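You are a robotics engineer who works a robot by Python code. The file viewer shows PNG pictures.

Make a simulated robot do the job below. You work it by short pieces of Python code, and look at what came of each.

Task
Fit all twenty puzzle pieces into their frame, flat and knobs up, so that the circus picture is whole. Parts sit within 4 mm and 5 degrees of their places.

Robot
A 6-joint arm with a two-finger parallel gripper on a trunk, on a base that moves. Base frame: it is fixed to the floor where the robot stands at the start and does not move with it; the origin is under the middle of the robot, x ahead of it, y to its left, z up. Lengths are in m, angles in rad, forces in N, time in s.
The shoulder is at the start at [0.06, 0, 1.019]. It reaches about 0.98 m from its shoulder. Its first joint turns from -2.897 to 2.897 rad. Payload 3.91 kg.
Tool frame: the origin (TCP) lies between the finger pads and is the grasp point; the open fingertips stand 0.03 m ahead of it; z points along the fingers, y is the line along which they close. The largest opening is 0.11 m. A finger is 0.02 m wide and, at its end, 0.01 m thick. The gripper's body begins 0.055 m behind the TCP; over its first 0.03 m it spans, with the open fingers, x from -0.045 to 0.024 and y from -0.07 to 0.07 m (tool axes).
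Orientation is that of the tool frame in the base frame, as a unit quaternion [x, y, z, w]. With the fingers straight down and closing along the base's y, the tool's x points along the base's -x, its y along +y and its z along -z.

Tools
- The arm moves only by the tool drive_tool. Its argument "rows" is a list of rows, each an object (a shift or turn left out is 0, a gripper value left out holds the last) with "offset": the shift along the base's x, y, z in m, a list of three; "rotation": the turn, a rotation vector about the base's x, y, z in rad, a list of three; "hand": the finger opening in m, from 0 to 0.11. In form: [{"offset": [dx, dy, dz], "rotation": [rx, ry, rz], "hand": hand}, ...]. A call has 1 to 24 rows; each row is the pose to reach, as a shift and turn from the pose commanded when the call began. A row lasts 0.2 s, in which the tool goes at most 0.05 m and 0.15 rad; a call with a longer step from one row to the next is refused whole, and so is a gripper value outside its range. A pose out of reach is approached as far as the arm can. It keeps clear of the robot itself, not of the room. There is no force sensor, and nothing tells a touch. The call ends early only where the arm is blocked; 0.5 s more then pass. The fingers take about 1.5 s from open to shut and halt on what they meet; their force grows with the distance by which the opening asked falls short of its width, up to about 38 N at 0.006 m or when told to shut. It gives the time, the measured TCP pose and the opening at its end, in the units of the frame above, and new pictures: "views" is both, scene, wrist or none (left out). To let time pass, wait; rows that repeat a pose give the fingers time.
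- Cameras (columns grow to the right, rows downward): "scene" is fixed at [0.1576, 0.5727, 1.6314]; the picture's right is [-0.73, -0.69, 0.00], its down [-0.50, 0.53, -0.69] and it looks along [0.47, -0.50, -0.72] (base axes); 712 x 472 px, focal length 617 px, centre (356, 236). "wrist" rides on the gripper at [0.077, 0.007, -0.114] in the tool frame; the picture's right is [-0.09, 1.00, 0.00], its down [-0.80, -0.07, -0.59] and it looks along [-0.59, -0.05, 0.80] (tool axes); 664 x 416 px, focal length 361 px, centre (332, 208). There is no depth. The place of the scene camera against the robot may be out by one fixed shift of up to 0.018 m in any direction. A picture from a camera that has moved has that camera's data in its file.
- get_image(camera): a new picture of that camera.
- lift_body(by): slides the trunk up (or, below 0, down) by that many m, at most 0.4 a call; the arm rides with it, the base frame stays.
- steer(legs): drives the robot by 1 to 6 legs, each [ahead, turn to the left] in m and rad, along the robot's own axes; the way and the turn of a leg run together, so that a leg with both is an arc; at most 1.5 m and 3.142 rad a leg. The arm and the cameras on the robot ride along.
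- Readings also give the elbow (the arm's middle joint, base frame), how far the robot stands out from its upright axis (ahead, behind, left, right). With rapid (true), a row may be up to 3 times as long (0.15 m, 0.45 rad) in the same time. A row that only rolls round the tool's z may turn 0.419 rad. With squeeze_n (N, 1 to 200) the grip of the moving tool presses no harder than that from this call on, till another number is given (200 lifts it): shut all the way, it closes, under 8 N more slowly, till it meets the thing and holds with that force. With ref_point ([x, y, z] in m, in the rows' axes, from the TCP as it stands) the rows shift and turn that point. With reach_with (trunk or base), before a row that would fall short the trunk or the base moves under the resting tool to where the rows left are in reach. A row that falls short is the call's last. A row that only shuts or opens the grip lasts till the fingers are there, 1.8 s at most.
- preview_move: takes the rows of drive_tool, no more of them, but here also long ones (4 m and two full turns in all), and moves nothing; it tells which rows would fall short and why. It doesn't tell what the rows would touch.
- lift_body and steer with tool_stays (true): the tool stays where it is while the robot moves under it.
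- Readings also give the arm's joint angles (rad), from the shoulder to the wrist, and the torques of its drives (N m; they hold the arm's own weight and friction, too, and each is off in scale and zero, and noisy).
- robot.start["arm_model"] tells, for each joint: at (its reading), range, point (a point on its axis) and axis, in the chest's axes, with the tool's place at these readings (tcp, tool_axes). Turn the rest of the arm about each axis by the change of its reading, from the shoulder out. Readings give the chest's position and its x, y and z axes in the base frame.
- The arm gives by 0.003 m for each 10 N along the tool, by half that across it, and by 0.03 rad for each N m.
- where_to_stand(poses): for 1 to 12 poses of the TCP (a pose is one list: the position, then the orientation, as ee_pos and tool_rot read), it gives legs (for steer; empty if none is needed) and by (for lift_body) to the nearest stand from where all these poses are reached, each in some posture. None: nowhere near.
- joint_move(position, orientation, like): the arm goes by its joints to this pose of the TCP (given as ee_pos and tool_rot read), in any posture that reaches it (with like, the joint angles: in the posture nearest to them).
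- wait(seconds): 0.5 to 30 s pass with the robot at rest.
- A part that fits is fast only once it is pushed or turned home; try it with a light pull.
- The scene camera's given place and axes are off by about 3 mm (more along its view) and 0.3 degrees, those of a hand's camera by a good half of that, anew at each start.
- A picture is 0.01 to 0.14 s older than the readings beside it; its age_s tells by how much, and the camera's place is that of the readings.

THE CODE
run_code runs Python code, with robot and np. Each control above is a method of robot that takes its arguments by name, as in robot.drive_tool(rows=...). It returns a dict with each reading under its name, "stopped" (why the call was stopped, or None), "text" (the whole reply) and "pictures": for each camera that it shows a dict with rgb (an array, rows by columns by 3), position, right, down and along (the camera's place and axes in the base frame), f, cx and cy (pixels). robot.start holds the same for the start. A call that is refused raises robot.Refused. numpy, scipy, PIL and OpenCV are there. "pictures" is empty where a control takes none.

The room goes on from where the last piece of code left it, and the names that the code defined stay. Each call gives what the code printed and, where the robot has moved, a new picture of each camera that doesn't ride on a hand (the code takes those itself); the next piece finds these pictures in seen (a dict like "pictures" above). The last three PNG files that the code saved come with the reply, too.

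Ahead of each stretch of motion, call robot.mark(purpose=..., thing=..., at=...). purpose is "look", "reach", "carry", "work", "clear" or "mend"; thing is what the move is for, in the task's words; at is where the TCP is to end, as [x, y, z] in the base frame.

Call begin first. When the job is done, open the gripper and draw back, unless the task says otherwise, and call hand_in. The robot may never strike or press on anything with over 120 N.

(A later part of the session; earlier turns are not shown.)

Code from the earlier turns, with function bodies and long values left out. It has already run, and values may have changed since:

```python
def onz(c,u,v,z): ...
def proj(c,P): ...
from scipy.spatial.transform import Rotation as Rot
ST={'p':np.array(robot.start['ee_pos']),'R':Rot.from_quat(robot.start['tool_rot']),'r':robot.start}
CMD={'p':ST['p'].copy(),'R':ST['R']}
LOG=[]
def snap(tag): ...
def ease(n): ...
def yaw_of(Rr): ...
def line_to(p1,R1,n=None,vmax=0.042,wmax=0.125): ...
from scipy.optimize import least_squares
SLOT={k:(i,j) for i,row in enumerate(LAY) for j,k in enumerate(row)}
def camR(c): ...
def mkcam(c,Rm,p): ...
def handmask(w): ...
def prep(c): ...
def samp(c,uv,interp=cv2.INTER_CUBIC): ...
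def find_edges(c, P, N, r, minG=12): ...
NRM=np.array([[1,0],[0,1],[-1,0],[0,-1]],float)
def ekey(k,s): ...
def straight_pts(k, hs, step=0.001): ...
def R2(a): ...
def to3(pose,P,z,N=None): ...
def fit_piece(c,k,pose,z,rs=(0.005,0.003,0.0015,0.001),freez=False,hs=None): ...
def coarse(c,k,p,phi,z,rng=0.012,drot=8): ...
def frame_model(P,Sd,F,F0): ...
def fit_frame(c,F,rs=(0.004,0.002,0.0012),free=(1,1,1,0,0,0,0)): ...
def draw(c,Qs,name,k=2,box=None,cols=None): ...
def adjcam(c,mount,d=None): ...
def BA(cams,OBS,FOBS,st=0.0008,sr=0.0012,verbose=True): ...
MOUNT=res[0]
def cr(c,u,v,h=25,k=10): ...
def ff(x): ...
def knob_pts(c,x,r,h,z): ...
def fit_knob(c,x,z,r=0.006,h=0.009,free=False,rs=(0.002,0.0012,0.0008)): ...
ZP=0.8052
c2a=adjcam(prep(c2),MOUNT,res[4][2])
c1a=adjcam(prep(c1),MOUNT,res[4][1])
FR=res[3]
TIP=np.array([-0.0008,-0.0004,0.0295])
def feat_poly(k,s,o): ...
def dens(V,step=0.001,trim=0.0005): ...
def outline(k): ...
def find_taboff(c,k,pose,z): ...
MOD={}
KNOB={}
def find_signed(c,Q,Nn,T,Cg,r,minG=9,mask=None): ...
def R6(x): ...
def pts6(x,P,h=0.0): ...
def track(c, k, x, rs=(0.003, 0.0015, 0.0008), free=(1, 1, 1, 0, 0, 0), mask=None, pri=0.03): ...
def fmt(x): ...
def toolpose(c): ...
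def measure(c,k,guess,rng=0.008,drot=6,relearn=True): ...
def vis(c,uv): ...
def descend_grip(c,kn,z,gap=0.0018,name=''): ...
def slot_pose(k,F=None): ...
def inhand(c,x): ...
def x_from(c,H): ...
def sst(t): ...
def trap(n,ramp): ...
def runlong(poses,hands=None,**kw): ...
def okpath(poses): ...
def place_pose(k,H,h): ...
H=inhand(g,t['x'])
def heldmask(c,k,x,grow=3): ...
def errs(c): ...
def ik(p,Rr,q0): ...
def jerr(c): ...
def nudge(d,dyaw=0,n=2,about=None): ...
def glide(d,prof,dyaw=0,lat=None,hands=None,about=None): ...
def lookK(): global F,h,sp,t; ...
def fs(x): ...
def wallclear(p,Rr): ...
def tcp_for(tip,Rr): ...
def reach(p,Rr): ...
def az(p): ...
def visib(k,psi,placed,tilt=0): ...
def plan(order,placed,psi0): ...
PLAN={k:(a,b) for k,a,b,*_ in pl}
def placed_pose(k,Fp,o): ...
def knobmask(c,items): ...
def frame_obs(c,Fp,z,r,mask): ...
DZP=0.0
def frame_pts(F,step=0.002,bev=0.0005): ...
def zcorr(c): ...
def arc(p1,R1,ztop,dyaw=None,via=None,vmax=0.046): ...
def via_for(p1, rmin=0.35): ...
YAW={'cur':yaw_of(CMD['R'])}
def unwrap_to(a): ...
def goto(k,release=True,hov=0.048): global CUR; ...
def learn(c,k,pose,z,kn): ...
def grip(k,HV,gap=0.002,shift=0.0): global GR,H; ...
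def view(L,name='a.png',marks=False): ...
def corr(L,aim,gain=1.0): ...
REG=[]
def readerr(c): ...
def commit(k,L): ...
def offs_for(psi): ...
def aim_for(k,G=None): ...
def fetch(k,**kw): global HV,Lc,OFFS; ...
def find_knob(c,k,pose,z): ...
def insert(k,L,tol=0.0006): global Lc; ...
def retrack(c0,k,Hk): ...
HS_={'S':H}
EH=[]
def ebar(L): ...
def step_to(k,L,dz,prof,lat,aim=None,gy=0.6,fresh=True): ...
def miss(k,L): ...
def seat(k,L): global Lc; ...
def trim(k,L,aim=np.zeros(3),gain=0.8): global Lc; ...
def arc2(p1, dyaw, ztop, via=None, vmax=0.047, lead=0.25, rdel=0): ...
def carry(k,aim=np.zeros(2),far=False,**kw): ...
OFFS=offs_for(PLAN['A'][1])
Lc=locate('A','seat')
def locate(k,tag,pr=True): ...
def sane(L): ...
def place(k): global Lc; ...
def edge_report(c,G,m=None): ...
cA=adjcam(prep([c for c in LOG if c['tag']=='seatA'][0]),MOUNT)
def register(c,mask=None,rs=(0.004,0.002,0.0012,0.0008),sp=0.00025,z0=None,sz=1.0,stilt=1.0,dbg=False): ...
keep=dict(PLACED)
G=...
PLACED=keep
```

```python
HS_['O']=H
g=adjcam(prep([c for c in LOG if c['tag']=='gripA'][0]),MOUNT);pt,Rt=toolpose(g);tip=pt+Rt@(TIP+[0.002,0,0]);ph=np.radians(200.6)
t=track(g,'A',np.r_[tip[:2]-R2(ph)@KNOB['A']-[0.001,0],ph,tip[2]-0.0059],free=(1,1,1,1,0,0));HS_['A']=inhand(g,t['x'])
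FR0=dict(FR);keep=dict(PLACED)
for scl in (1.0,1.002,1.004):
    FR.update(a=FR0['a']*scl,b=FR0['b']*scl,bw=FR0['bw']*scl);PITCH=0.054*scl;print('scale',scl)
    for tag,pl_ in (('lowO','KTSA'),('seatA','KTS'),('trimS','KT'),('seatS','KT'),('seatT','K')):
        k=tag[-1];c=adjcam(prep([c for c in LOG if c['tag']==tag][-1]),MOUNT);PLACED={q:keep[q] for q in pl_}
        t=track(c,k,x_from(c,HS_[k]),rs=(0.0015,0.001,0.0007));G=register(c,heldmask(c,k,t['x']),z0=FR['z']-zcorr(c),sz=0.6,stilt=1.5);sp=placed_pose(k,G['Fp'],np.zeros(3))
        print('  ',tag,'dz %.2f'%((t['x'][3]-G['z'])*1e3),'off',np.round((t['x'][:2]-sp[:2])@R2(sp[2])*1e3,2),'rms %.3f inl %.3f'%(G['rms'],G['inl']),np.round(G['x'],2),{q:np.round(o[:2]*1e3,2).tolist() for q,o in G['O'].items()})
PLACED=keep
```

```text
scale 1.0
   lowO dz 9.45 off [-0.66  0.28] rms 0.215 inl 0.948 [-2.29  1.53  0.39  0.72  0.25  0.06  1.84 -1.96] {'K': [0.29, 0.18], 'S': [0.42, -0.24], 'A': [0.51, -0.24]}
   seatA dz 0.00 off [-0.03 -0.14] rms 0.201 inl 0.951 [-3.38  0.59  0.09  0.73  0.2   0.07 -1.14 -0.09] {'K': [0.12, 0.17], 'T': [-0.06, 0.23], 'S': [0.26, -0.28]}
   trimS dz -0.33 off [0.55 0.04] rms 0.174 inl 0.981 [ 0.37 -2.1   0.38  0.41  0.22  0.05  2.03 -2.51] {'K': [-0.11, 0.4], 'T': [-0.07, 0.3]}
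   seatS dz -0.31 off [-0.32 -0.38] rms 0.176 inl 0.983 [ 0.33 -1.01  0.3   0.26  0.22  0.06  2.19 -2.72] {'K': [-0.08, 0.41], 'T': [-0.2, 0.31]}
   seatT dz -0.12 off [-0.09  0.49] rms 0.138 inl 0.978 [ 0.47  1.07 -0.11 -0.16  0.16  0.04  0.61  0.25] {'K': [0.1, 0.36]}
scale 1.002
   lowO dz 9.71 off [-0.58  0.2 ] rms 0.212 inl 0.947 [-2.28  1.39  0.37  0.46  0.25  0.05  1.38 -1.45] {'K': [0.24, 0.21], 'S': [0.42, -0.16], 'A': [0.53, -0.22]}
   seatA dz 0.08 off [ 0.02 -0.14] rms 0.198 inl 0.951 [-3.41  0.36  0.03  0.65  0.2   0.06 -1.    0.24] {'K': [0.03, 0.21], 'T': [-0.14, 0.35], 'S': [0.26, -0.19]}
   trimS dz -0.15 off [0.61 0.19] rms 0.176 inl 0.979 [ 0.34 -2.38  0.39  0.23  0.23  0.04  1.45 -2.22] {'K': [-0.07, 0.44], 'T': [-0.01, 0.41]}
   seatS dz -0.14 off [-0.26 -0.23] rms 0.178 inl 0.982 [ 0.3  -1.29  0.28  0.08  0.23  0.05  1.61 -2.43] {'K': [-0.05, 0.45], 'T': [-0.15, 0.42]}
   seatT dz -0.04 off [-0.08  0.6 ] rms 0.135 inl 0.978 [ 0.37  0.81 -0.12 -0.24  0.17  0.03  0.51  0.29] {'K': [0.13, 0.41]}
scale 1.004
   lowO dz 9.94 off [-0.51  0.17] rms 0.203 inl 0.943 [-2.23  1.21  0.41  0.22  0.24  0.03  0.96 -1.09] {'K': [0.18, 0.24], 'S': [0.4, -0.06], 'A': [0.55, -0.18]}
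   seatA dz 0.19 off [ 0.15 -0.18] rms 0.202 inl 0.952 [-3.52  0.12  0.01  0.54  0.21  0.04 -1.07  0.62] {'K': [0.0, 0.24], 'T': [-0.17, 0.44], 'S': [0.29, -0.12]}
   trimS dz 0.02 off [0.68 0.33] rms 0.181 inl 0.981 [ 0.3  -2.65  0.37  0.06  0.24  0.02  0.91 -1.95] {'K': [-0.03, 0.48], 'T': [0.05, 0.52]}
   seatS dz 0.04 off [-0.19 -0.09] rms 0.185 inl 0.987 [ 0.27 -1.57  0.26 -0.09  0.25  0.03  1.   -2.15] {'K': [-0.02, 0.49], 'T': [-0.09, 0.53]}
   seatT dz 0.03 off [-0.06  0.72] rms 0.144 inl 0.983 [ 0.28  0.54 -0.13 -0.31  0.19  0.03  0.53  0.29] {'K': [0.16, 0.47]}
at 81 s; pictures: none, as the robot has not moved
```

```python
scl=1.002;FR.update(a=FR0['a']*scl,b=FR0['b']*scl,bw=FR0['bw']*scl);PITCH=0.054*scl
Lc=locate('O','low');EH.clear()
def place(k,first=True):
    global Lc
    if not sane(Lc): print('odd look');view(Lc,marks=True);return False
    if first:
        step_to(k,Lc,0.0085,[0.35,0.7,0.92,1.0],[0.45,0.82,0.97,1.0]);EH.clear();Lc=locate(k,'low')
    for it in range(2):
        if not sane(Lc): print('odd look');view(Lc,marks=True);return False
        if miss(k,Lc)<0.0011: break
        step_to(k,Lc,0.0083,[0.5,0.9,1.0],[0.5,0.9,1.0]);Lc=locate(k,'low')
    if miss(k,Lc)>0.0013: print('not lined up');view(Lc);return False
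    step_to(k,Lc,0.0047,[0.12,0.45,0.82,1.0],[0.8,1,1,1]);Lc=locate(k,'in')
    if Lc['dz']>0.0060 or not sane(Lc): print('caught?');view(Lc);return False
    return seat(k,Lc)
print(place('O',first=False))
```

```text
low O: U -0.53 V 0.21 phi -0.33 dz 9.72 | tilt -0.5 -0.3 slip [-0.1  0.1 -0.4  0. ] fit 0.23 n182 | reg [-2.3  1.4  0.3  0.4] sd [0.08 0.1  0.08] inl 0.94 | e [ 2.9 -2.5  0.3] {'A': ([0.58, -0.21, 0.06], 272)} tq2 -19.16
   step [ 1.   -0.06 -5.02]
in O: U -0.12 V 0.50 phi 0.26 dz 3.97 | tilt -0.5 -0.2 slip [-0.   0.1 -0.3 -0. ] fit 0.21 n179 | reg [-1.8  1.3  0.1 -0.1] sd [0.11 0.1  0.1 ] inl 0.95 | e [ 2.2 -2.1 -0.5] {'A': ([0.44, 0.27, -0.51], 271)} tq2 -19.15
   step [ 0.14 -0.16 -4.85]
seat O: U 0.50 V 0.11 phi 0.20 dz -0.52 | tilt 0.1 -0.0 slip [-0.  -0.  -0.  -0.1] fit 0.20 n185 | reg [-1.   1.6  0.1 -0.2] sd [0.11 0.1  0.1 ] inl 0.95 | e [ 2.7 -2.1 -0.1] {'A': ([0.39, 0.39, -0.58], 268)} tq2 -16.91
placed {'K': [0.27, 0.26, 0.34], 'T': [-0.04, 0.15, 0.08], 'S': [0.56, -0.2, 0.2], 'A': [0.39, 0.39, -0.58], 'O': [0.5, 0.11, 0.2]}
True
at 83 s; pictures: scene, a.png
```

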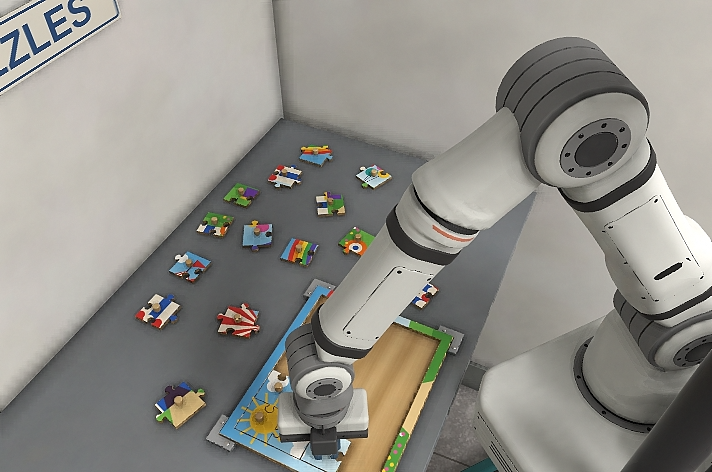

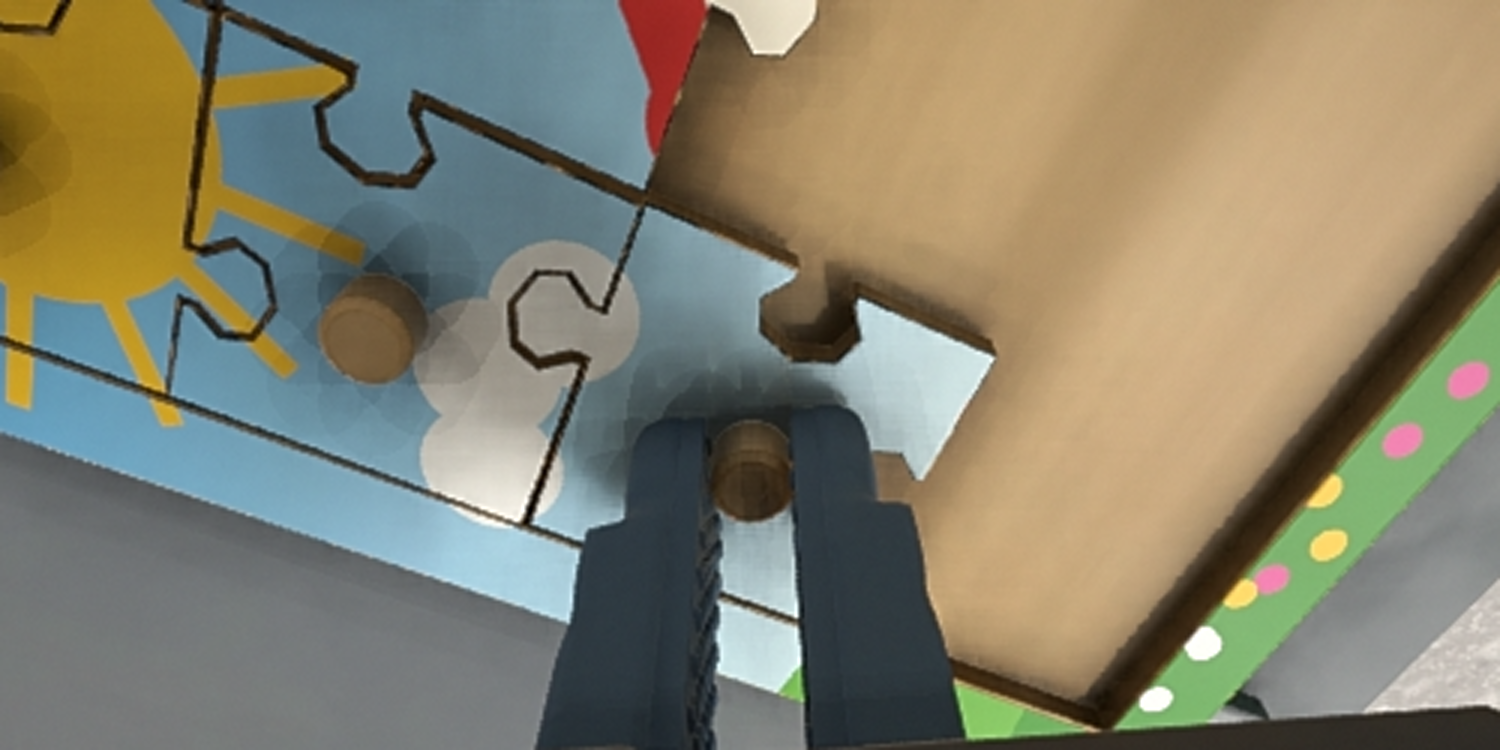

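```python
if fetch('C'): print(place('C'))
```

```text
to C 19 rows, wall clearance 0.041
  fk-cmd [0.4 0.1 0. ] ee-cmd [ 0.9 -0.4  0.1] cam-cmd [ 0.3 -0.5 -0. ]
C pose [937.8 -29.2] 21.76 z 805.28 [30, 34, 21, 32] rms 0.19 knob local [-0.4  1.3] e 0.20 34
  vs map [-4.   1.7  0.1]
grip C w 0.0105 descent [ -5.    2.5 -47.9] knob-tip [ 0.9 -0.8 -1.7] turned 0.46 tilt [ 0.1 -0. ] fit 0.20 n 184/192
  fk-cmd [-0.2  2.  -0.2] ee-cmd [-0.7  1.3  0.3] cam-cmd [0.4 1.4 0.6]
carry C 19 rows, turn -4, wall clearance 0.045, reach 0.420..0.745
over C: U 1.18 V 0.82 phi 0.33 dz 10.71 | tilt -0.0 -0.3 slip [-0.1  0.1 -0.5 -0. ] fit 0.26 n182 | reg [-1.   2.   0.3  0. ] sd [0.07 0.12 0.06] inl 0.97 | e [ 2.8 -1.1 -0.5] {'S': ([0.61, -0.16, 0.2], 262), 'O': ([0.58, -0.15, 0.21], 36)} tq2 -18.12
  fk-cmd [ 1.   1.7 -0.5] ee-cmd [ 0.8  0.9 -0.2] cam-cmd [ 1.7  1.  -1. ]
   step [-0.45 -1.06 -2.21]
low C: U -0.24 V -0.98 phi -0.13 dz 8.05 | tilt -0.1 -0.1 slip [-0.1  0.2 -0.5  0.1] fit 0.24 n178 | reg [-1.8  2.2  0.1  0.4] sd [0.08 0.12 0.07] inl 0.97 | e [ 2.5 -2.2 -0.9] {'S': ([0.56, -0.22, 0.14], 263), 'O': ([0.55, -0.16, 0.26], 41)} tq2 -17.33
   step [0.33 1.07 0.25]
low C: U 0.76 V -0.45 phi -0.17 dz 8.82 | tilt -0.0 -0.4 slip [-0.   0.1 -0.4  0. ] fit 0.23 n182 | reg [-1.8  1.6 -0.3  0.1] sd [0.07 0.12 0.06] inl 0.97 | e [ 2.8 -2.4 -0.4] {'S': ([0.59, -0.17, 0.15], 258), 'O': ([0.57, -0.14, 0.25], 36)} tq2 -17.76
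   step [-0.28  0.18 -3.92]
in C: U 0.23 V 0.45 phi -0.16 dz 4.92 | tilt 0.1 -0.2 slip [-0.1  0.2 -0.6  0. ] fit 0.24 n169 | reg [-1.3  1.9  0.   0.4] sd [0.08 0.13 0.07] inl 0.97 | e [ 2.4 -1.9 -0.4] {'S': ([0.53, -0.22, 0.17], 264), 'O': ([0.51, -0.08, 0.12], 35)} tq2 -17.53
   step [-0.04 -0.27 -5.41]
seat C: U -0.14 V 0.06 phi -0.01 dz -0.12 | tilt 0.2 0.1 slip [-0.1  0.  -0.2  0.1] fit 0.21 n179 | reg [-2.1  1.7 -0.2 -0. ] sd [0.08 0.13 0.07] inl 0.96 | e [ 2.3 -2.1 -0. ] {'S': ([0.59, -0.2, 0.04], 264), 'O': ([0.51, -0.09, -0.01], 33)} tq2 -17.83
placed {'K': [0.39, 0.22, 0.36], 'T': [0.28, 0.41, 0.18], 'S': [0.59, -0.2, 0.04], 'A': [0.51, 0.22, -0.55], 'O': [0.5, 0.11, 0.2], 'C': [-0.14, 0.06, -0.01]}
True
at 97 s; pictures: scene, hover.png, a.png
```

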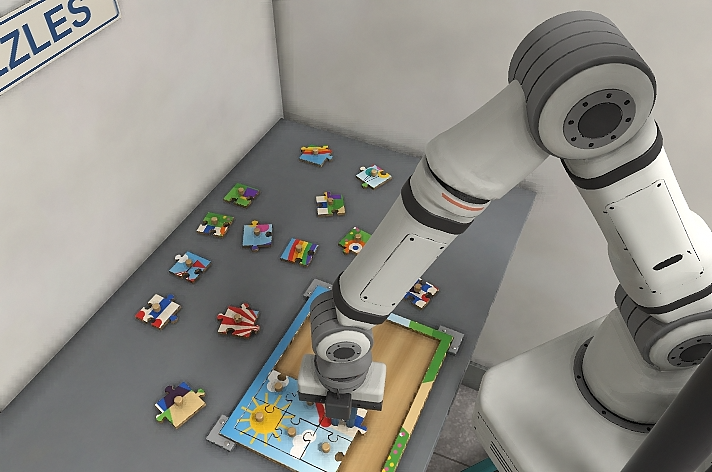

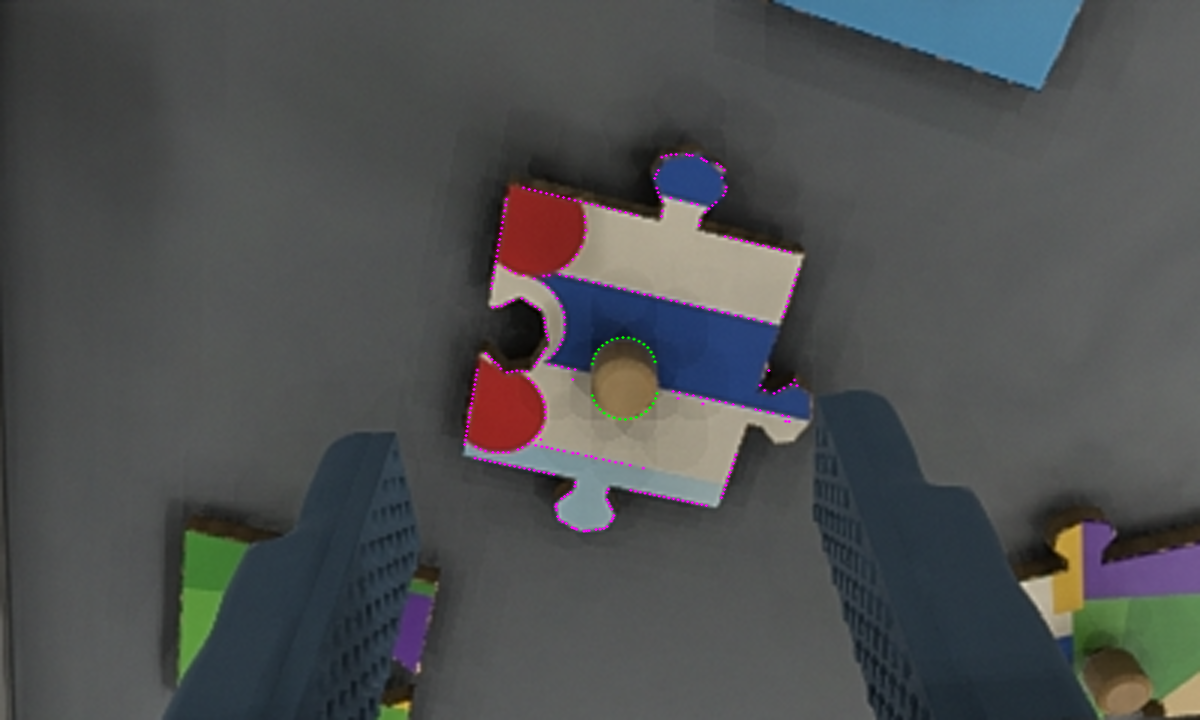

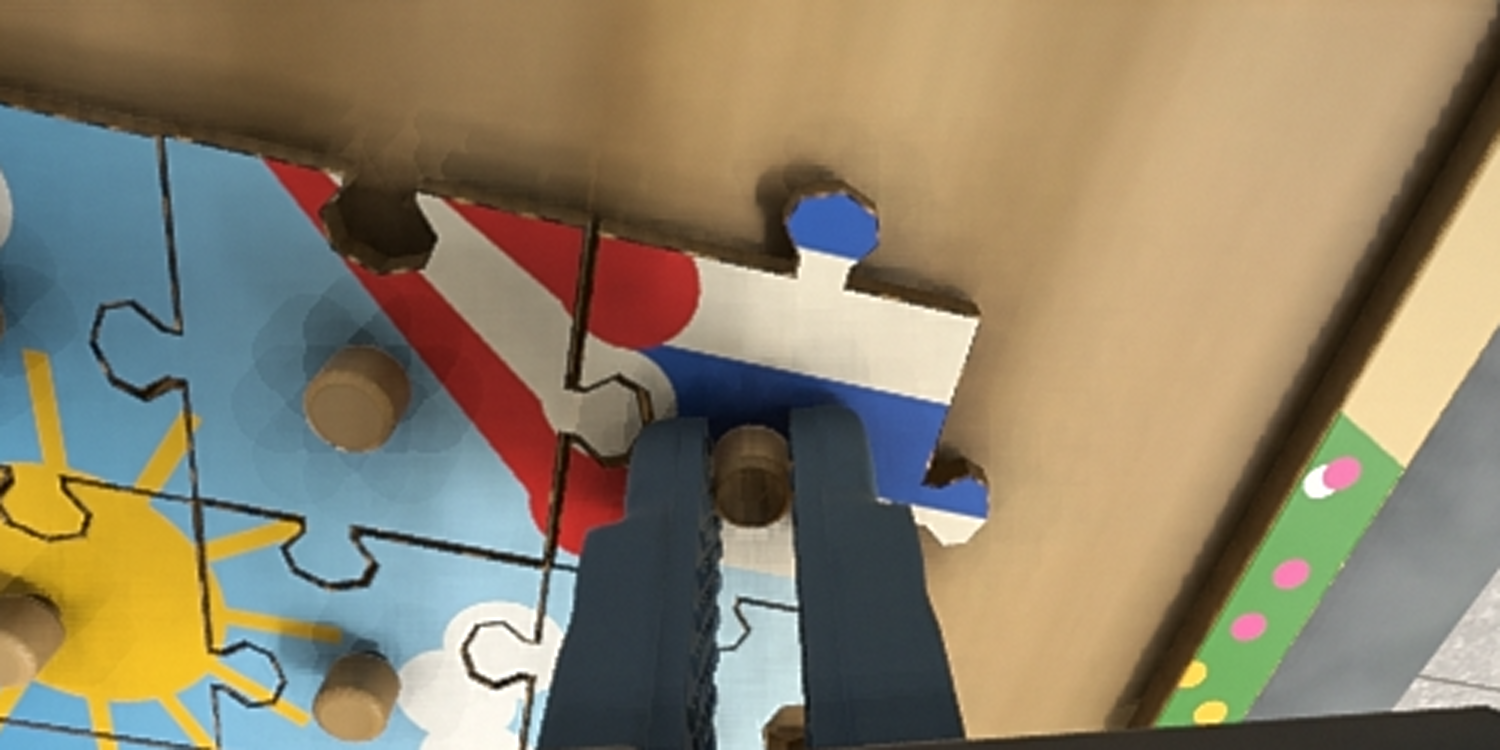

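```python
def ebar(L):
    E=np.r_[R2(L['sp'][2])@L['e'][:2],L['dz']]-L['cmd'];EH.append(E);w=0.6**np.arange(len(EH))[::-1]
    pri=E+offs_for(YAW['cur'])-(L['true']-L['cmd']);w0=0.8 if L['dz']>0.0098 else 0.45
    return ((np.array(EH)*w[:,None]).sum(0)+w0*pri)/(w.sum()+w0)
print([np.round((v-offs_for(a))[:2]*1e3,1).tolist() for _,a,v in REG])
if fetch('N'): print(place('N'))
```

```text
[[-0.1, 0.5], [-0.0, 0.4], [-0.4, -0.7], [0.8, -0.4], [0.1, 0.1], [-0.1, 0.1]]
to N 13 rows, wall clearance 0.166
  fk-cmd [ 1.8 -0.6 -0.1] ee-cmd [ 1.7 -0.9  0.7] cam-cmd [ 2.7 -1.8 -0.1]
N pose [701.2   0.1] 188.35 z 804.65 [34, 42, 43, 32] rms 0.25 knob local [ 1.  -1.3] e 0.14 34
  vs map [-2.7  1.6 -0. ]
grip N w 0.0108 descent [ -6.2   3.7 -48.5] knob-tip [ 1.6 -0.8 -2.2] turned 0.08 tilt [-0.  -0.3] fit 0.25 n 143/184
  fk-cmd [0.6 0.1 0.4] ee-cmd [-1.5 -0.2  0.2] cam-cmd [ 0.3 -0.5 -1.9]
carry N 24 rows, turn -170, wall clearance 0.170, reach 0.397..0.508
over N: U -1.13 V 0.70 phi -0.21 dz 12.26 | tilt -0.4 -0.5 slip [ 0.3 -0.2 -0.5 -0. ] fit 0.24 n130 | reg [ 0.  -2.1  0.1 -0.2] sd [0.06 0.05 0.23] inl 1.00 | e [-0.4  0.   1.1] {'O': ([0.32, 0.25, -0.35], 107)} tq2 -17.17
  fk-cmd [-0.3 -0.7  0.5] ee-cmd [-0.7 -0.9  1. ] cam-cmd [-0.4 -2.1  0.9]
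   step [ 0.73 -0.01 -3.43]
low N: U 0.26 V 0.34 phi -0.14 dz 8.40 | tilt -0.8 -0.3 slip [ 0.3 -0.2 -0.6 -0. ] fit 0.21 n125 | reg [-0.7 -2.2  0.1 -0.4] sd [0.06 0.05 0.23] inl 1.00 | e [0.3 0.1 0.6] {'O': ([0.28, 0.22, -0.37], 99)} tq2 -16.92
   step [-0.28 -0.12 -3.6 ]
in N: U 0.46 V 0.73 phi -0.09 dz 4.24 | tilt -1.2 0.2 slip [ 0.2 -0.1 -0.2  0. ] fit 0.20 n132 | reg [ 0.1 -1.3  0.4 -0.1] sd [0.06 0.05 0.23] inl 0.99 | e [0.7 0.6 0.1] {'O': ([0.34, 0.24, -0.35], 91)} tq2 -18.11
   step [-0.14 -0.4  -5.05]
seat N: U -0.32 V 0.44 phi -0.14 dz -0.32 | tilt -0.1 -0.2 slip [-0.1 -0.   0.4 -0.1] fit 0.22 n153 | reg [ 0.9 -1.6  0.1 -0.1] sd [0.06 0.05 0.23] inl 0.98 | e [0.2 0.6 0.6] {'O': ([0.35, 0.23, -0.3], 83)} tq2 -17.28
placed {'K': [0.39, 0.22, 0.36], 'T': [0.28, 0.41, 0.18], 'S': [0.59, -0.2, 0.04], 'A': [0.51, 0.22, -0.55], 'O': [0.35, 0.23, -0.3], 'C': [-0.14, 0.06, -0.01], 'N': [-0.32, 0.44, -0.14]}
True
at 112 s; pictures: scene, hover.png, a.png
```

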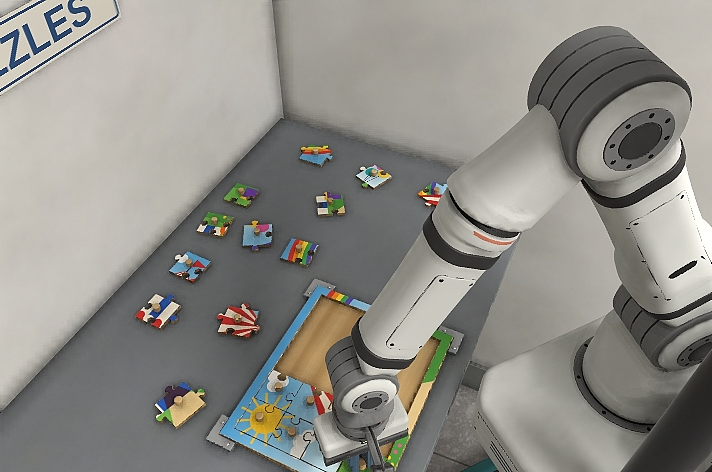

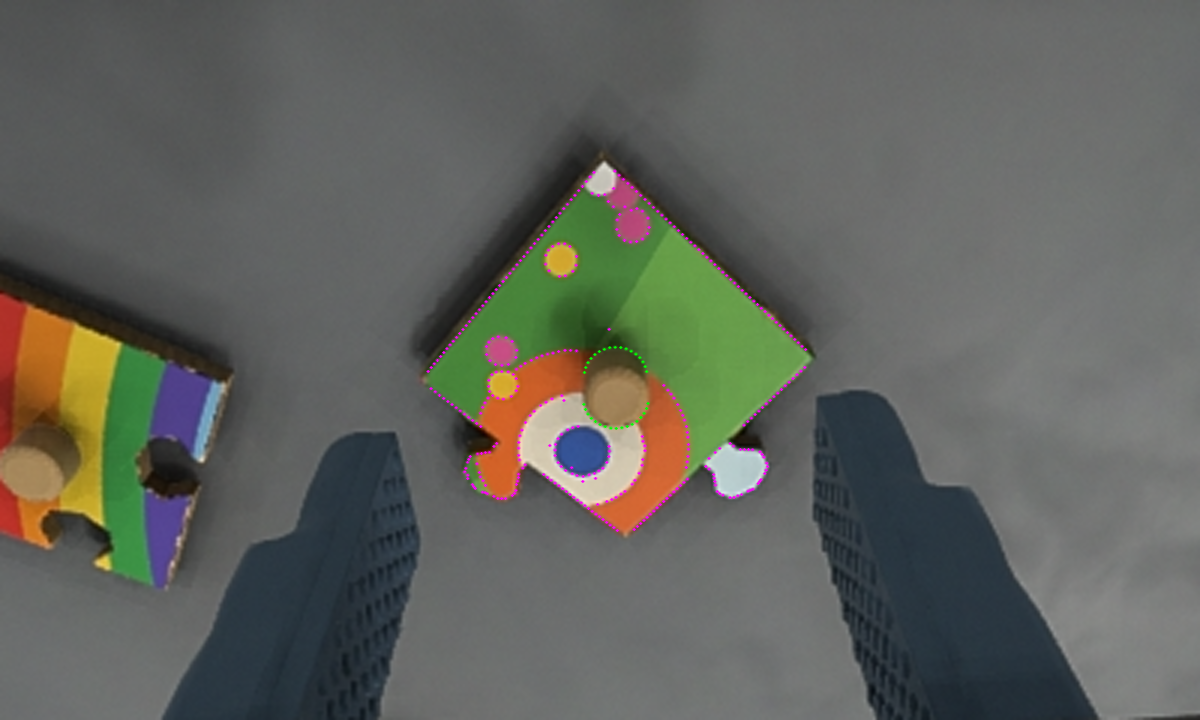

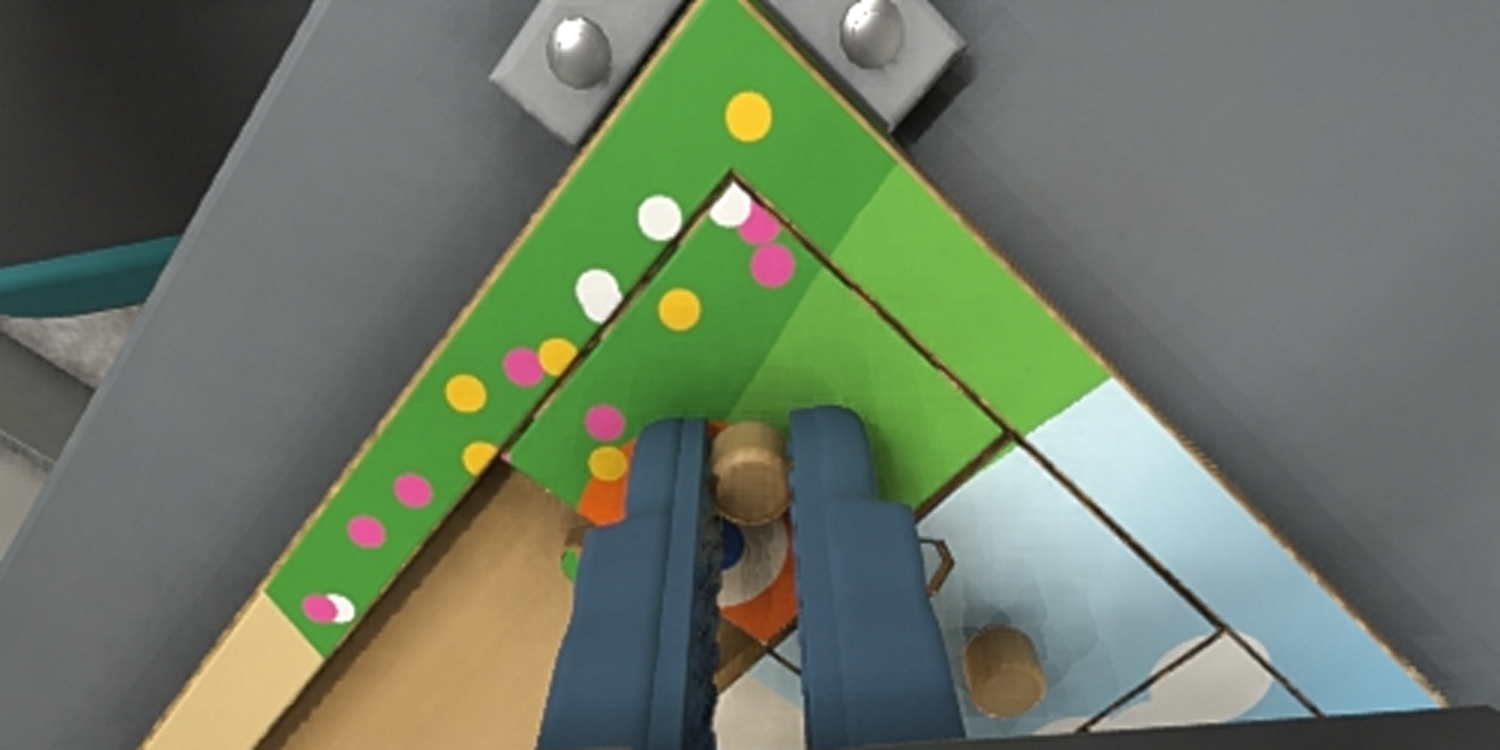

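```python
if fetch('E',gap=0.0014): print(place('E'))
```

```text
to E 17 rows, wall clearance 0.041
  fk-cmd [ 0.9 -0.8 -1.6] ee-cmd [ 0.1 -1.9 -0.4] cam-cmd [ 0.8 -3.2 -1.5]
E pose [931.5 154.3] 118.51 z 805.21 [31, 24, 44, 34] rms 0.27 knob local [-0.3 -2.4] e 0.11 32
  vs map [ 0.1 -1.6  1.2]
grip E w 0.0107 descent [  7.8   5.1 -45.1] knob-tip [-1.5 -0.7 -4.1] turned 0.26 tilt [-0.6  0.1] fit 0.27 n 196/225
  fk-cmd [1.2 1.9 0.8] ee-cmd [2.5 0.5 0.1] cam-cmd [ 1.2 -0.6 -0.5]
carry E 19 rows, turn -100, wall clearance 0.033, reach 0.397..0.730
over E: U 0.76 V 0.28 phi -0.08 dz 11.42 | tilt -0.2 0.6 slip [-0.  -0.1 -0.3  0. ] fit 0.25 n186 | reg [-0.8 -2.3 -0.2  0.2] sd [0.08 0.13 0.1 ] inl 0.94 | e [3.1 0.7 0.2] {'C': ([-0.0, 0.21, -0.15], 315), 'N': ([-0.2, 0.32, 0.01], 175)} tq2 -16.18
  fk-cmd [1.7 0.4 0.4] ee-cmd [ 0.6 -0.9  0.7] cam-cmd [ 2.3 -1.6 -0.1]
   step [-0.35 -0.19 -2.96]
low E: U 0.24 V 1.34 phi -0.02 dz 8.33 | tilt 0.1 0.5 slip [-0.   0.  -0.1  0.1] fit 0.25 n194 | reg [-2.1 -1.7 -0.3  0.5] sd [0.08 0.13 0.1 ] inl 0.95 | e [2.6 1.6 0.1] {'C': ([0.02, 0.2, -0.16], 318), 'N': ([-0.24, 0.34, 0.04], 158)} tq2 -16.63
   step [ 0.18 -0.79 -0.09]
low E: U -0.71 V 0.20 phi 0.02 dz 6.81 | tilt 0.0 0.3 slip [0.  0.1 0.  0.1] fit 0.25 n195 | reg [-1.3 -0.7  0.1  0.5] sd [0.08 0.13 0.1 ] inl 0.95 | e [ 1.8  1.1 -1.3] {'C': ([0.03, 0.22, -0.15], 318), 'N': ([-0.22, 0.39, 0.08], 157)} tq2 -16.83
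   step [ 0.32  0.22 -2.89]
in E: U -0.48 V -0.04 phi 0.01 dz 3.89 | tilt 0.0 0.2 slip [ 0.  -0.  -0.2  0.2] fit 0.24 n191 | reg [-0.9 -0.8 -0.3  0.6] sd [0.08 0.13 0.1 ] inl 0.95 | e [ 1.7  0.7 -1.4] {'C': ([-0.02, 0.14, -0.04], 318), 'N': ([-0.24, 0.43, 0.02], 154)} tq2 -16.2
   step [ 0.17  0.09 -5.03]
seat E: U 0.14 V 0.33 phi 0.09 dz 0.15 | tilt -0.3 0.4 slip [-0.  -0.1 -0.3  0.2] fit 0.22 n194 | reg [-2.5 -1.5 -0.2  0.7] sd [0.08 0.13 0.09] inl 0.94 | e [ 2.1  1.1 -0.1] {'C': ([0.01, 0.15, -0.01], 315), 'N': ([-0.17, 0.35, 0.03], 158)} tq2 -17.49
placed {'K': [0.39, 0.22, 0.36], 'T': [0.28, 0.41, 0.18], 'S': [0.69, -0.11, -0.12], 'A': [0.51, 0.22, -0.55], 'O': [0.47, 0.05, -0.41], 'C': [0.01, 0.15, -0.01], 'N': [-0.17, 0.35, 0.03], 'E': [0.14, 0.33, 0.09]}
True
at 127 s; pictures: scene, hover.png, a.png
```

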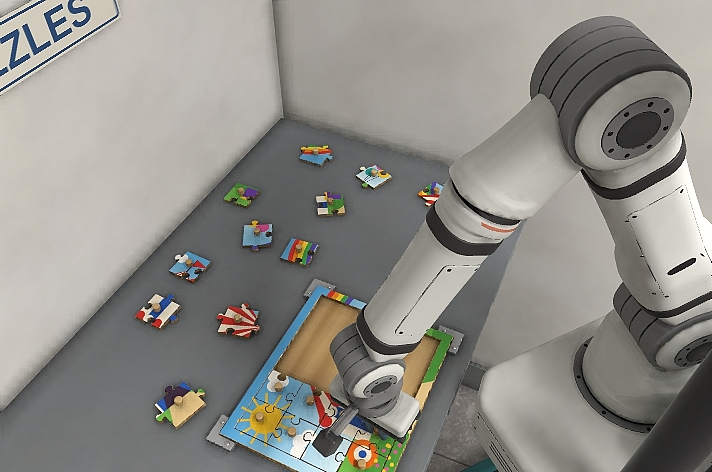

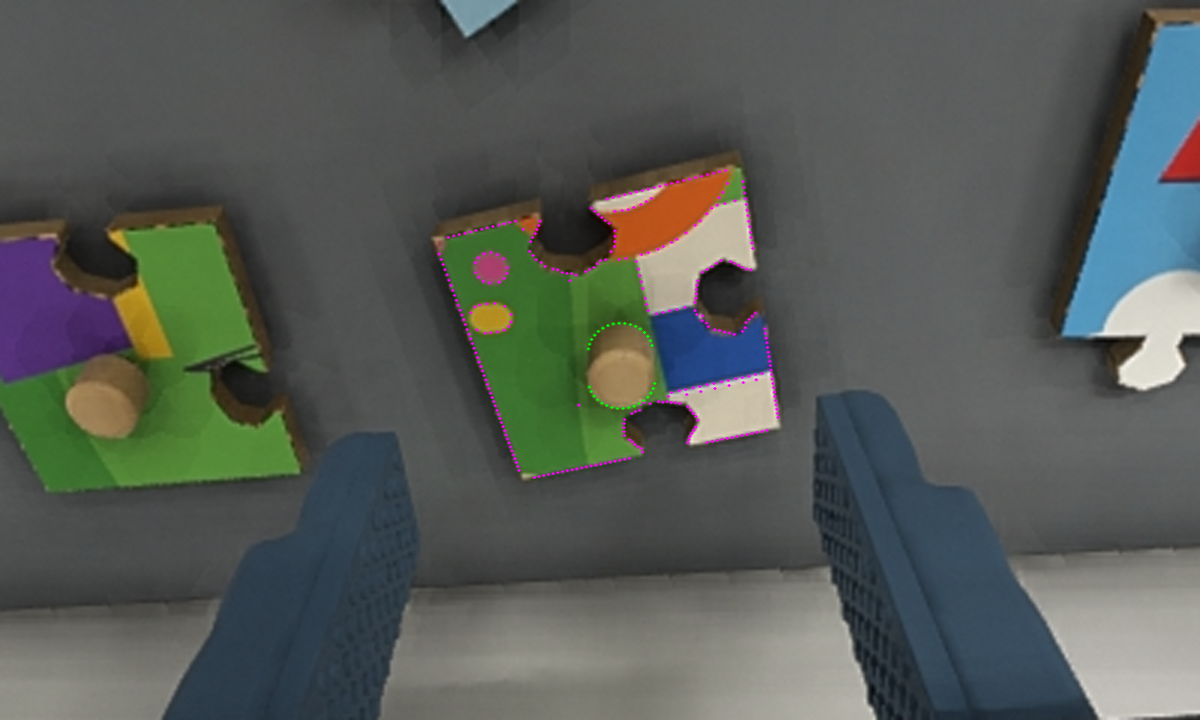

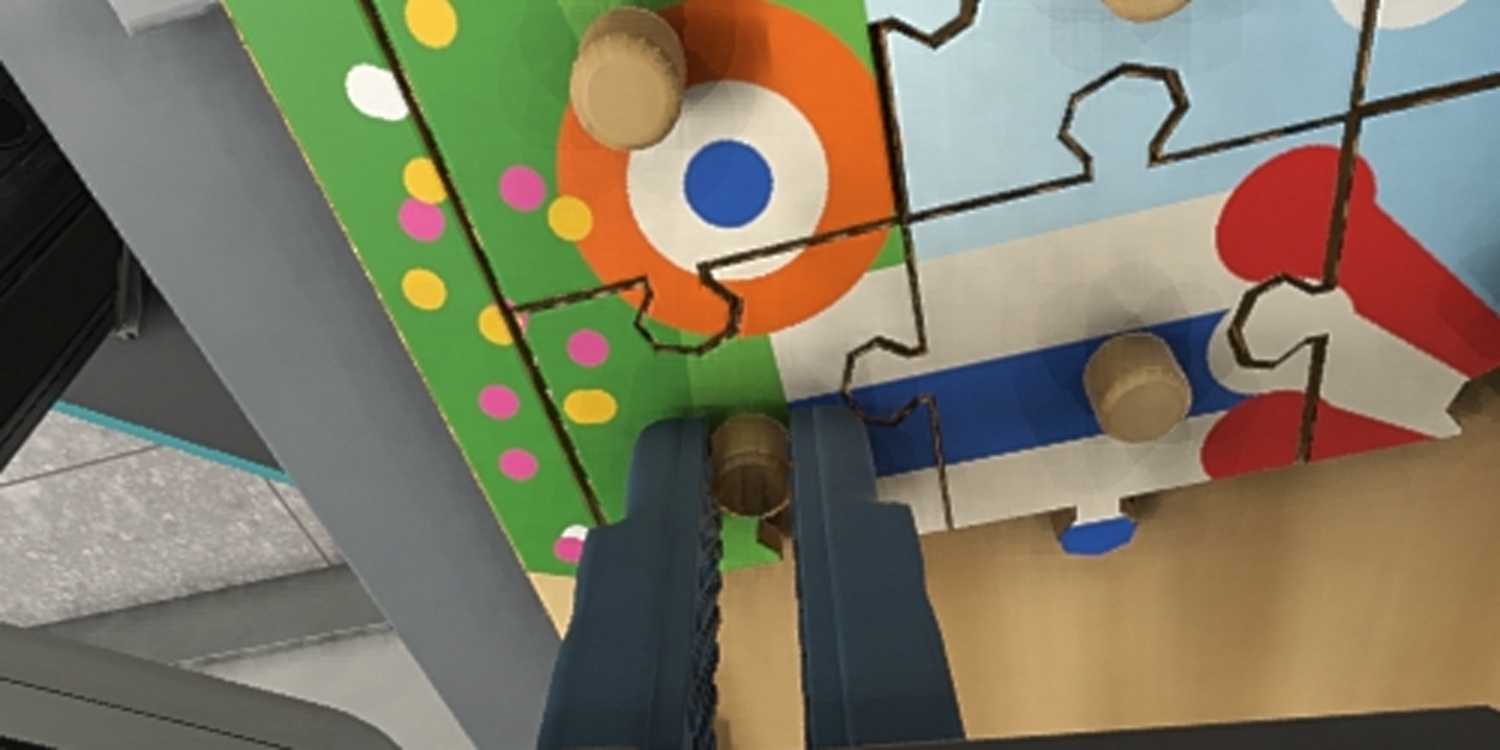

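```python
HV=goto('Q')
```

```text
to Q 12 rows, wall clearance 0.155
  fk-cmd [ 0.6  0.5 -1.6] ee-cmd [ 0.2 -0.3 -0.7] cam-cmd [ 0.5 -1.3 -2.3]
Q pose [663.5 421.7] 0.88 z 804.23 [34, 31, 42, 32] rms 0.22 knob local [ 0.7 -1.4] e 0.11 32
  vs map [-1.6 -3.   0.1]
at 131 s; pictures: scene, hover.png
```

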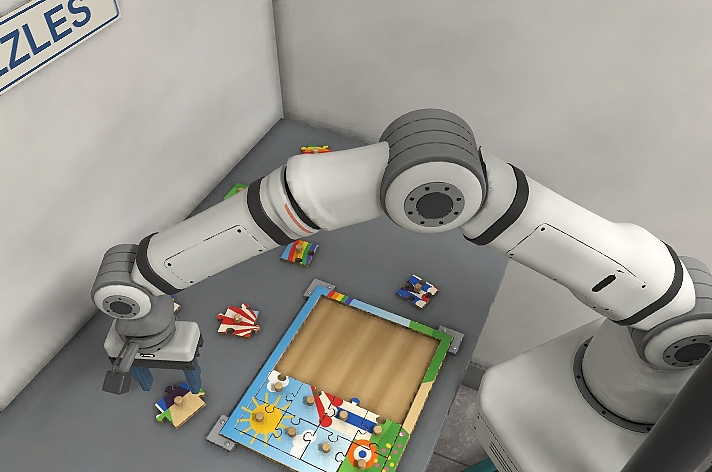

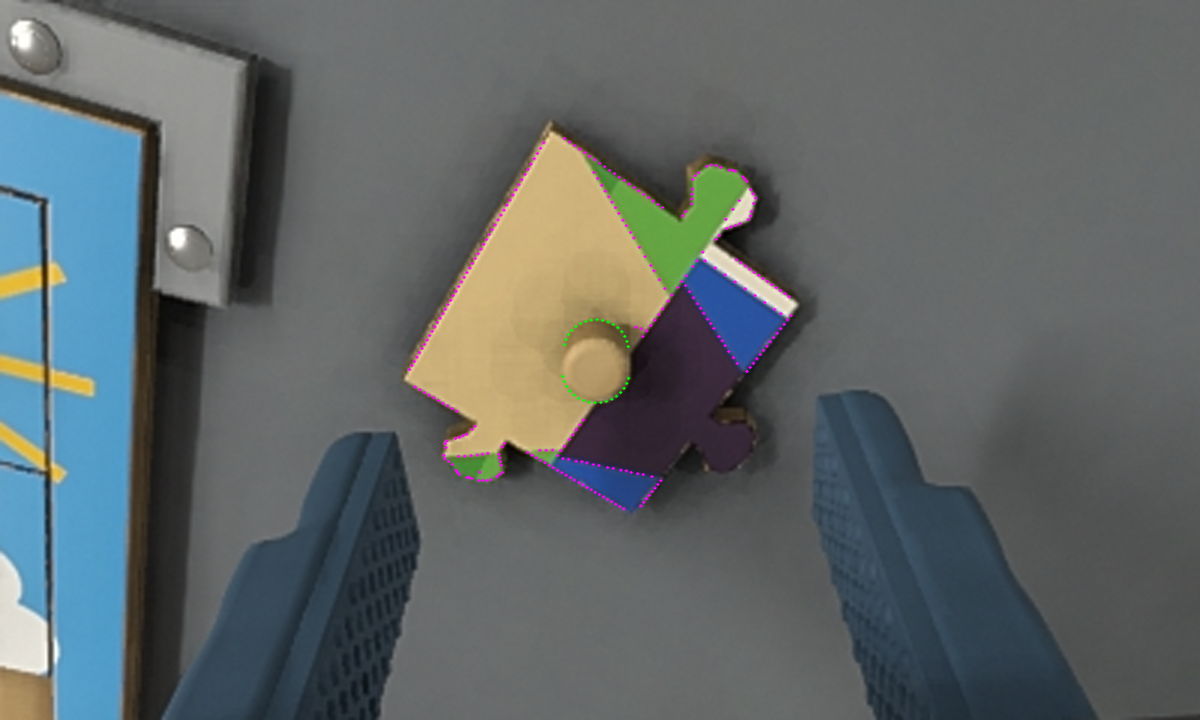

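```python
def finish(k,gap=0.0018,**kw):
    global OFFS,Lc
    if not grip(k,HV,gap=gap+0.6*min(0,readerr(HV['c'])[2]),**kw): print('check grip');return False
    OFFS=offs_for(PLAN[k][1]);Lc=carry(k,aim_for(k)[:2])
    return Lc is not None and place(k)
def do(k,**kw):
    global HV
    HV=goto(k)
    if HV is None or HV['f']['rms']>0.35 or abs(HV['f']['z']-ZP)>0.004 or np.abs(KNOB[k]).max()>0.0046: print('check');return False
    return finish(k,**kw)
print(finish('Q'))
```

```text
grip Q w 0.0105 descent [ -1.5  -2.3 -47.7] knob-tip [-0.2 -0.3 -1.8] turned -0.76 tilt [-0.1 -0.1] fit 0.19 n 169/186
  fk-cmd [0.5 1.1 0.3] ee-cmd [ 0.3 -0.5  0.1] cam-cmd [ 0.5 -0.9 -0.2]
carry Q 14 rows, turn 18, wall clearance 0.157, reach 0.347..0.660
over Q: U -1.33 V -0.36 phi -0.54 dz 13.60 | tilt 1.4 -0.2 slip [-1.5  0.2  2.1 -0.7] fit 0.30 n130 | reg [-0.6 -0.9  0.5  0.6] sd [0.06 0.12 0.13] inl 0.95 | e [ 1.4 -1.1  0.3] {'E': ([0.13, -0.0, 0.17], 154)} tq2 -14.55
   step [ 1.45  0.23 -5.08]
low Q: U 0.58 V 0.69 phi -0.32 dz 8.13 | tilt 1.4 -0.4 slip [-1.5  0.3  2.2 -0.7] fit 0.29 n128 | reg [-0.4 -1.9  0.   0.3] sd [0.06 0.12 0.12] inl 0.94 | e [ 1.4  0.2 -0.2] {'E': ([0.43, 0.14, 0.48], 142)} tq2 -13.94
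   step [ 0.2  -0.59 -3.57]
in Q: U 1.06 V -0.33 phi 0.49 dz 2.63 | tilt 0.5 -0.3 slip [-0.1  0.1  0.1 -0.3] fit 0.23 n174 | reg [ 1.5 -1.5 -0.2 -0.1] sd [0.06 0.12 0.12] inl 0.94 | e [0.5 0.2 0.1] {'E': ([0.69, -0.2, 0.36], 152)} tq2 -14.24
   step [-0.74 -0.06 -3.84]
seat Q: U -0.25 V -0.64 phi -0.37 dz -0.03 | tilt -0.1 -0.6 slip [-0.1  0.   0.1 -0.6] fit 0.20 n171 | reg [ 0.9 -1.3 -0.1 -0.1] sd [0.06 0.12 0.12] inl 0.93 | e [ 0.1 -0.3  1.3] {'E': ([-0.05, 0.06, -0.18], 155)} tq2 -12.76
placed {'K': [0.39, 0.22, 0.36], 'T': [0.34, 0.37, 0.09], 'S': [0.51, -0.06, -0.11], 'A': [0.58, 0.31, -0.65], 'O': [0.41, 0.08, -0.42], 'C': [0.47, 0.24, 0.67], 'N': [-0.17, 0.35, 0.03], 'E': [-0.05, 0.06, -0.18], 'Q': [-0.25, -0.64, -0.37]}
True
at 140 s; pictures: scene, a.png
```

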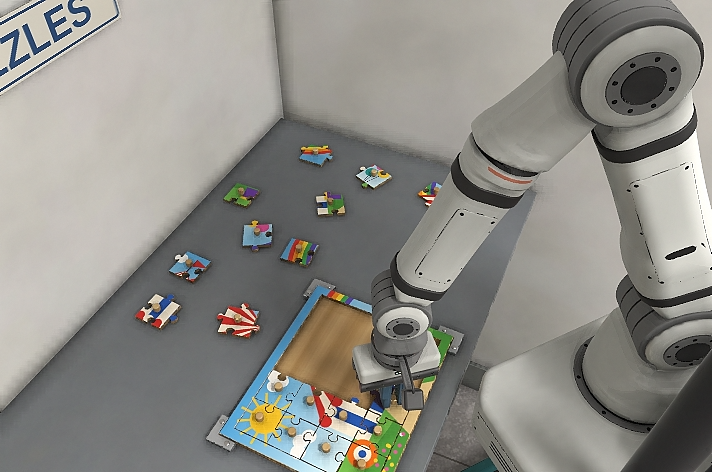

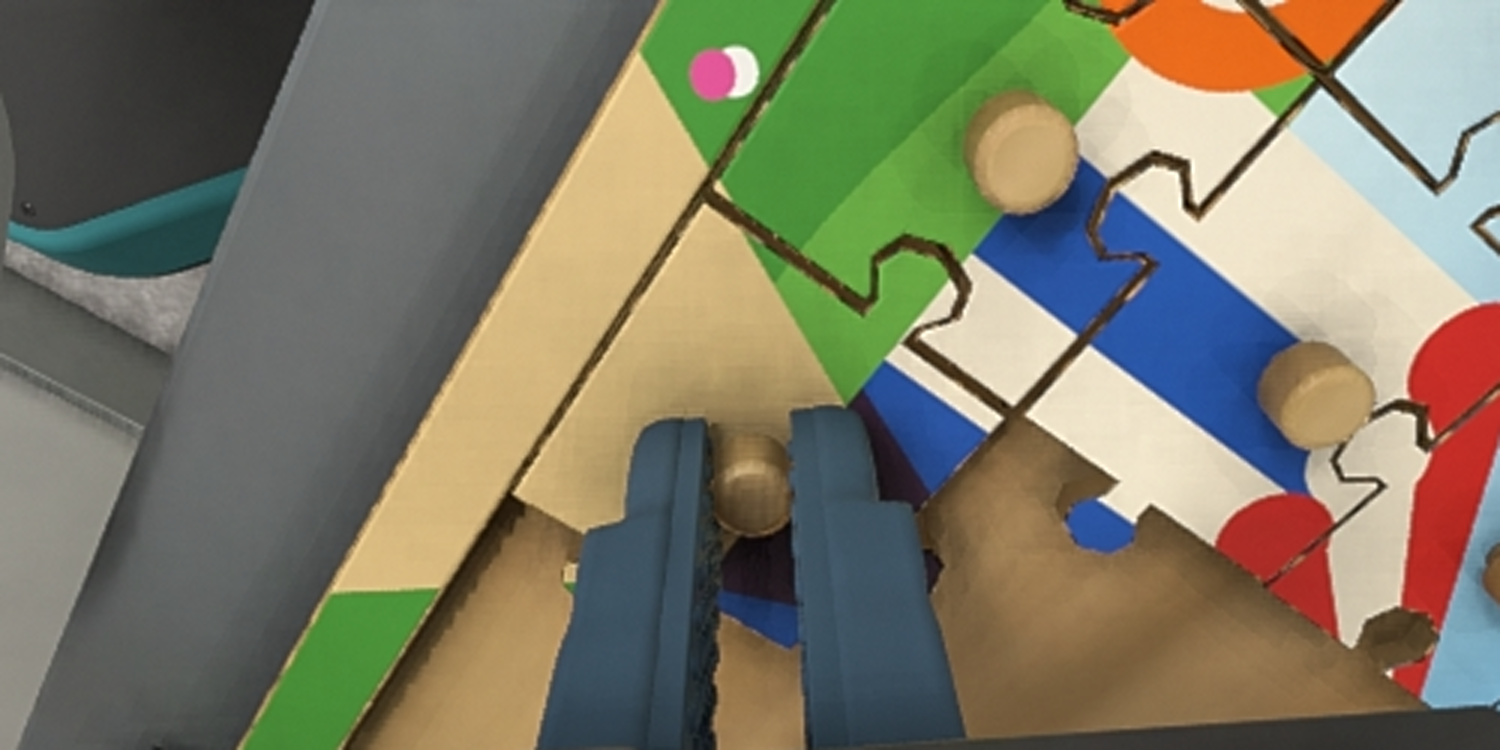

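```python
def locate(k,tag,pr=True):
    c=adjcam(prep(snap(tag+k)),MOUNT);xp=x_from(c,H)
    t=track(c,k,xp,rs=(0.0006,0.0006),free=(1,1,1,0,0,0),pri=1.5)
    tw=track(c,k,xp,rs=(0.002,0.001,0.0007),free=(1,1,1,1,0,0))
    if t is None or (tw is not None and tw['n']>1.25*t['n']): t=tw;print('   piece moved in the hand?')
    tz=track(c,k,t['x'],rs=(0.0006,0.0006),free=(1,1,1,1,0,0));t6=track(c,k,t['x'],rs=(0.0007,0.0006),free=(1,1,1,1,1,1))
    G=register(c,heldmask(c,k,t['x']),z0=FR['z']-zcorr(c),sz=0.6);sp=placed_pose(k,G['Fp'],np.zeros(3))
    e=np.r_[(t['x'][:2]-sp[:2])@R2(sp[2]),(t['x'][2]-sp[2]+np.pi)%(2*np.pi)-np.pi];dz=t['x'][3]-G['z']-DZP
    pt,Rt=toolpose(c);true=pt-np.r_[G['x'][:2]*1e-3,G['z']-FR['z']];i,j=SLOT[k]
    if pr:
        print('%s %s: U %.2f V %.2f phi %.2f dz %.2f | tilt %.1f %.1f slip'%(tag,k,e[0]*1e3,e[1]*1e3,np.degrees(e[2]),dz*1e3,*np.degrees(t6['x'][4:])),np.round((tz['x']-xp)[[0,1,3,2]]*[1e3,1e3,1e3,57.3],1),'fit %.2f n%d'%(t['rms'],t['n']),'| inl %.2f'%G['inl'],'| e',np.round((true-CMD['p'])*1e3,1),
         {q:(np.round(o*[1e3,1e3,57.3],2).tolist(),G['n'][q]) for q,o in G['O'].items() if abs(SLOT[q][0]-i)+abs(SLOT[q][1]-j)==1},'tq2',ST['r']['joint torques'][1])
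    return dict(c=c,t=t,t6=t6,G=G,e=e,dz=dz,sp=sp,true=true,cmd=CMD['p'].copy(),about=t['x'][:2]-pt[:2])
def trim(k,L,aim=np.zeros(3),gain=0.7):
    global Lc
    d,dy=corr(L,aim,gain);d[2]=0.0005;PLACED.pop(k,None);REG[:]=[q for q in REG if q[0]!=k]
    glide(d,[0.7,1.0],dyaw=dy*(0.5 if abs(dy)>0.005 else 0),about=L['about']);Lc=L=locate(k,'trim');commit(k,L)
trim('Q',Lc,np.array([0.0002,0.0001,0.001]))
```

```text
trim Q: U 0.14 V -0.41 phi -0.11 dz 0.08 | tilt -0.1 -0.5 slip [-0.1 -0.   0.1 -0.8] fit 0.19 n175 | inl 0.94 | e [ 0.3 -0.5  0.9] {'E': ([-0.07, 0.03, -0.21], 157)} tq2 -13.28
placed {'K': [0.39, 0.22, 0.36], 'T': [0.35, 0.39, 0.06], 'S': [0.5, -0.06, -0.07], 'A': [0.61, 0.32, -0.67], 'O': [0.39, 0.07, -0.39], 'C': [0.49, 0.22, 0.73], 'N': [-0.17, 0.35, 0.03], 'E': [-0.07, 0.03, -0.21], 'Q': [0.14, -0.41, -0.11]}
at 141 s; pictures: scene
```

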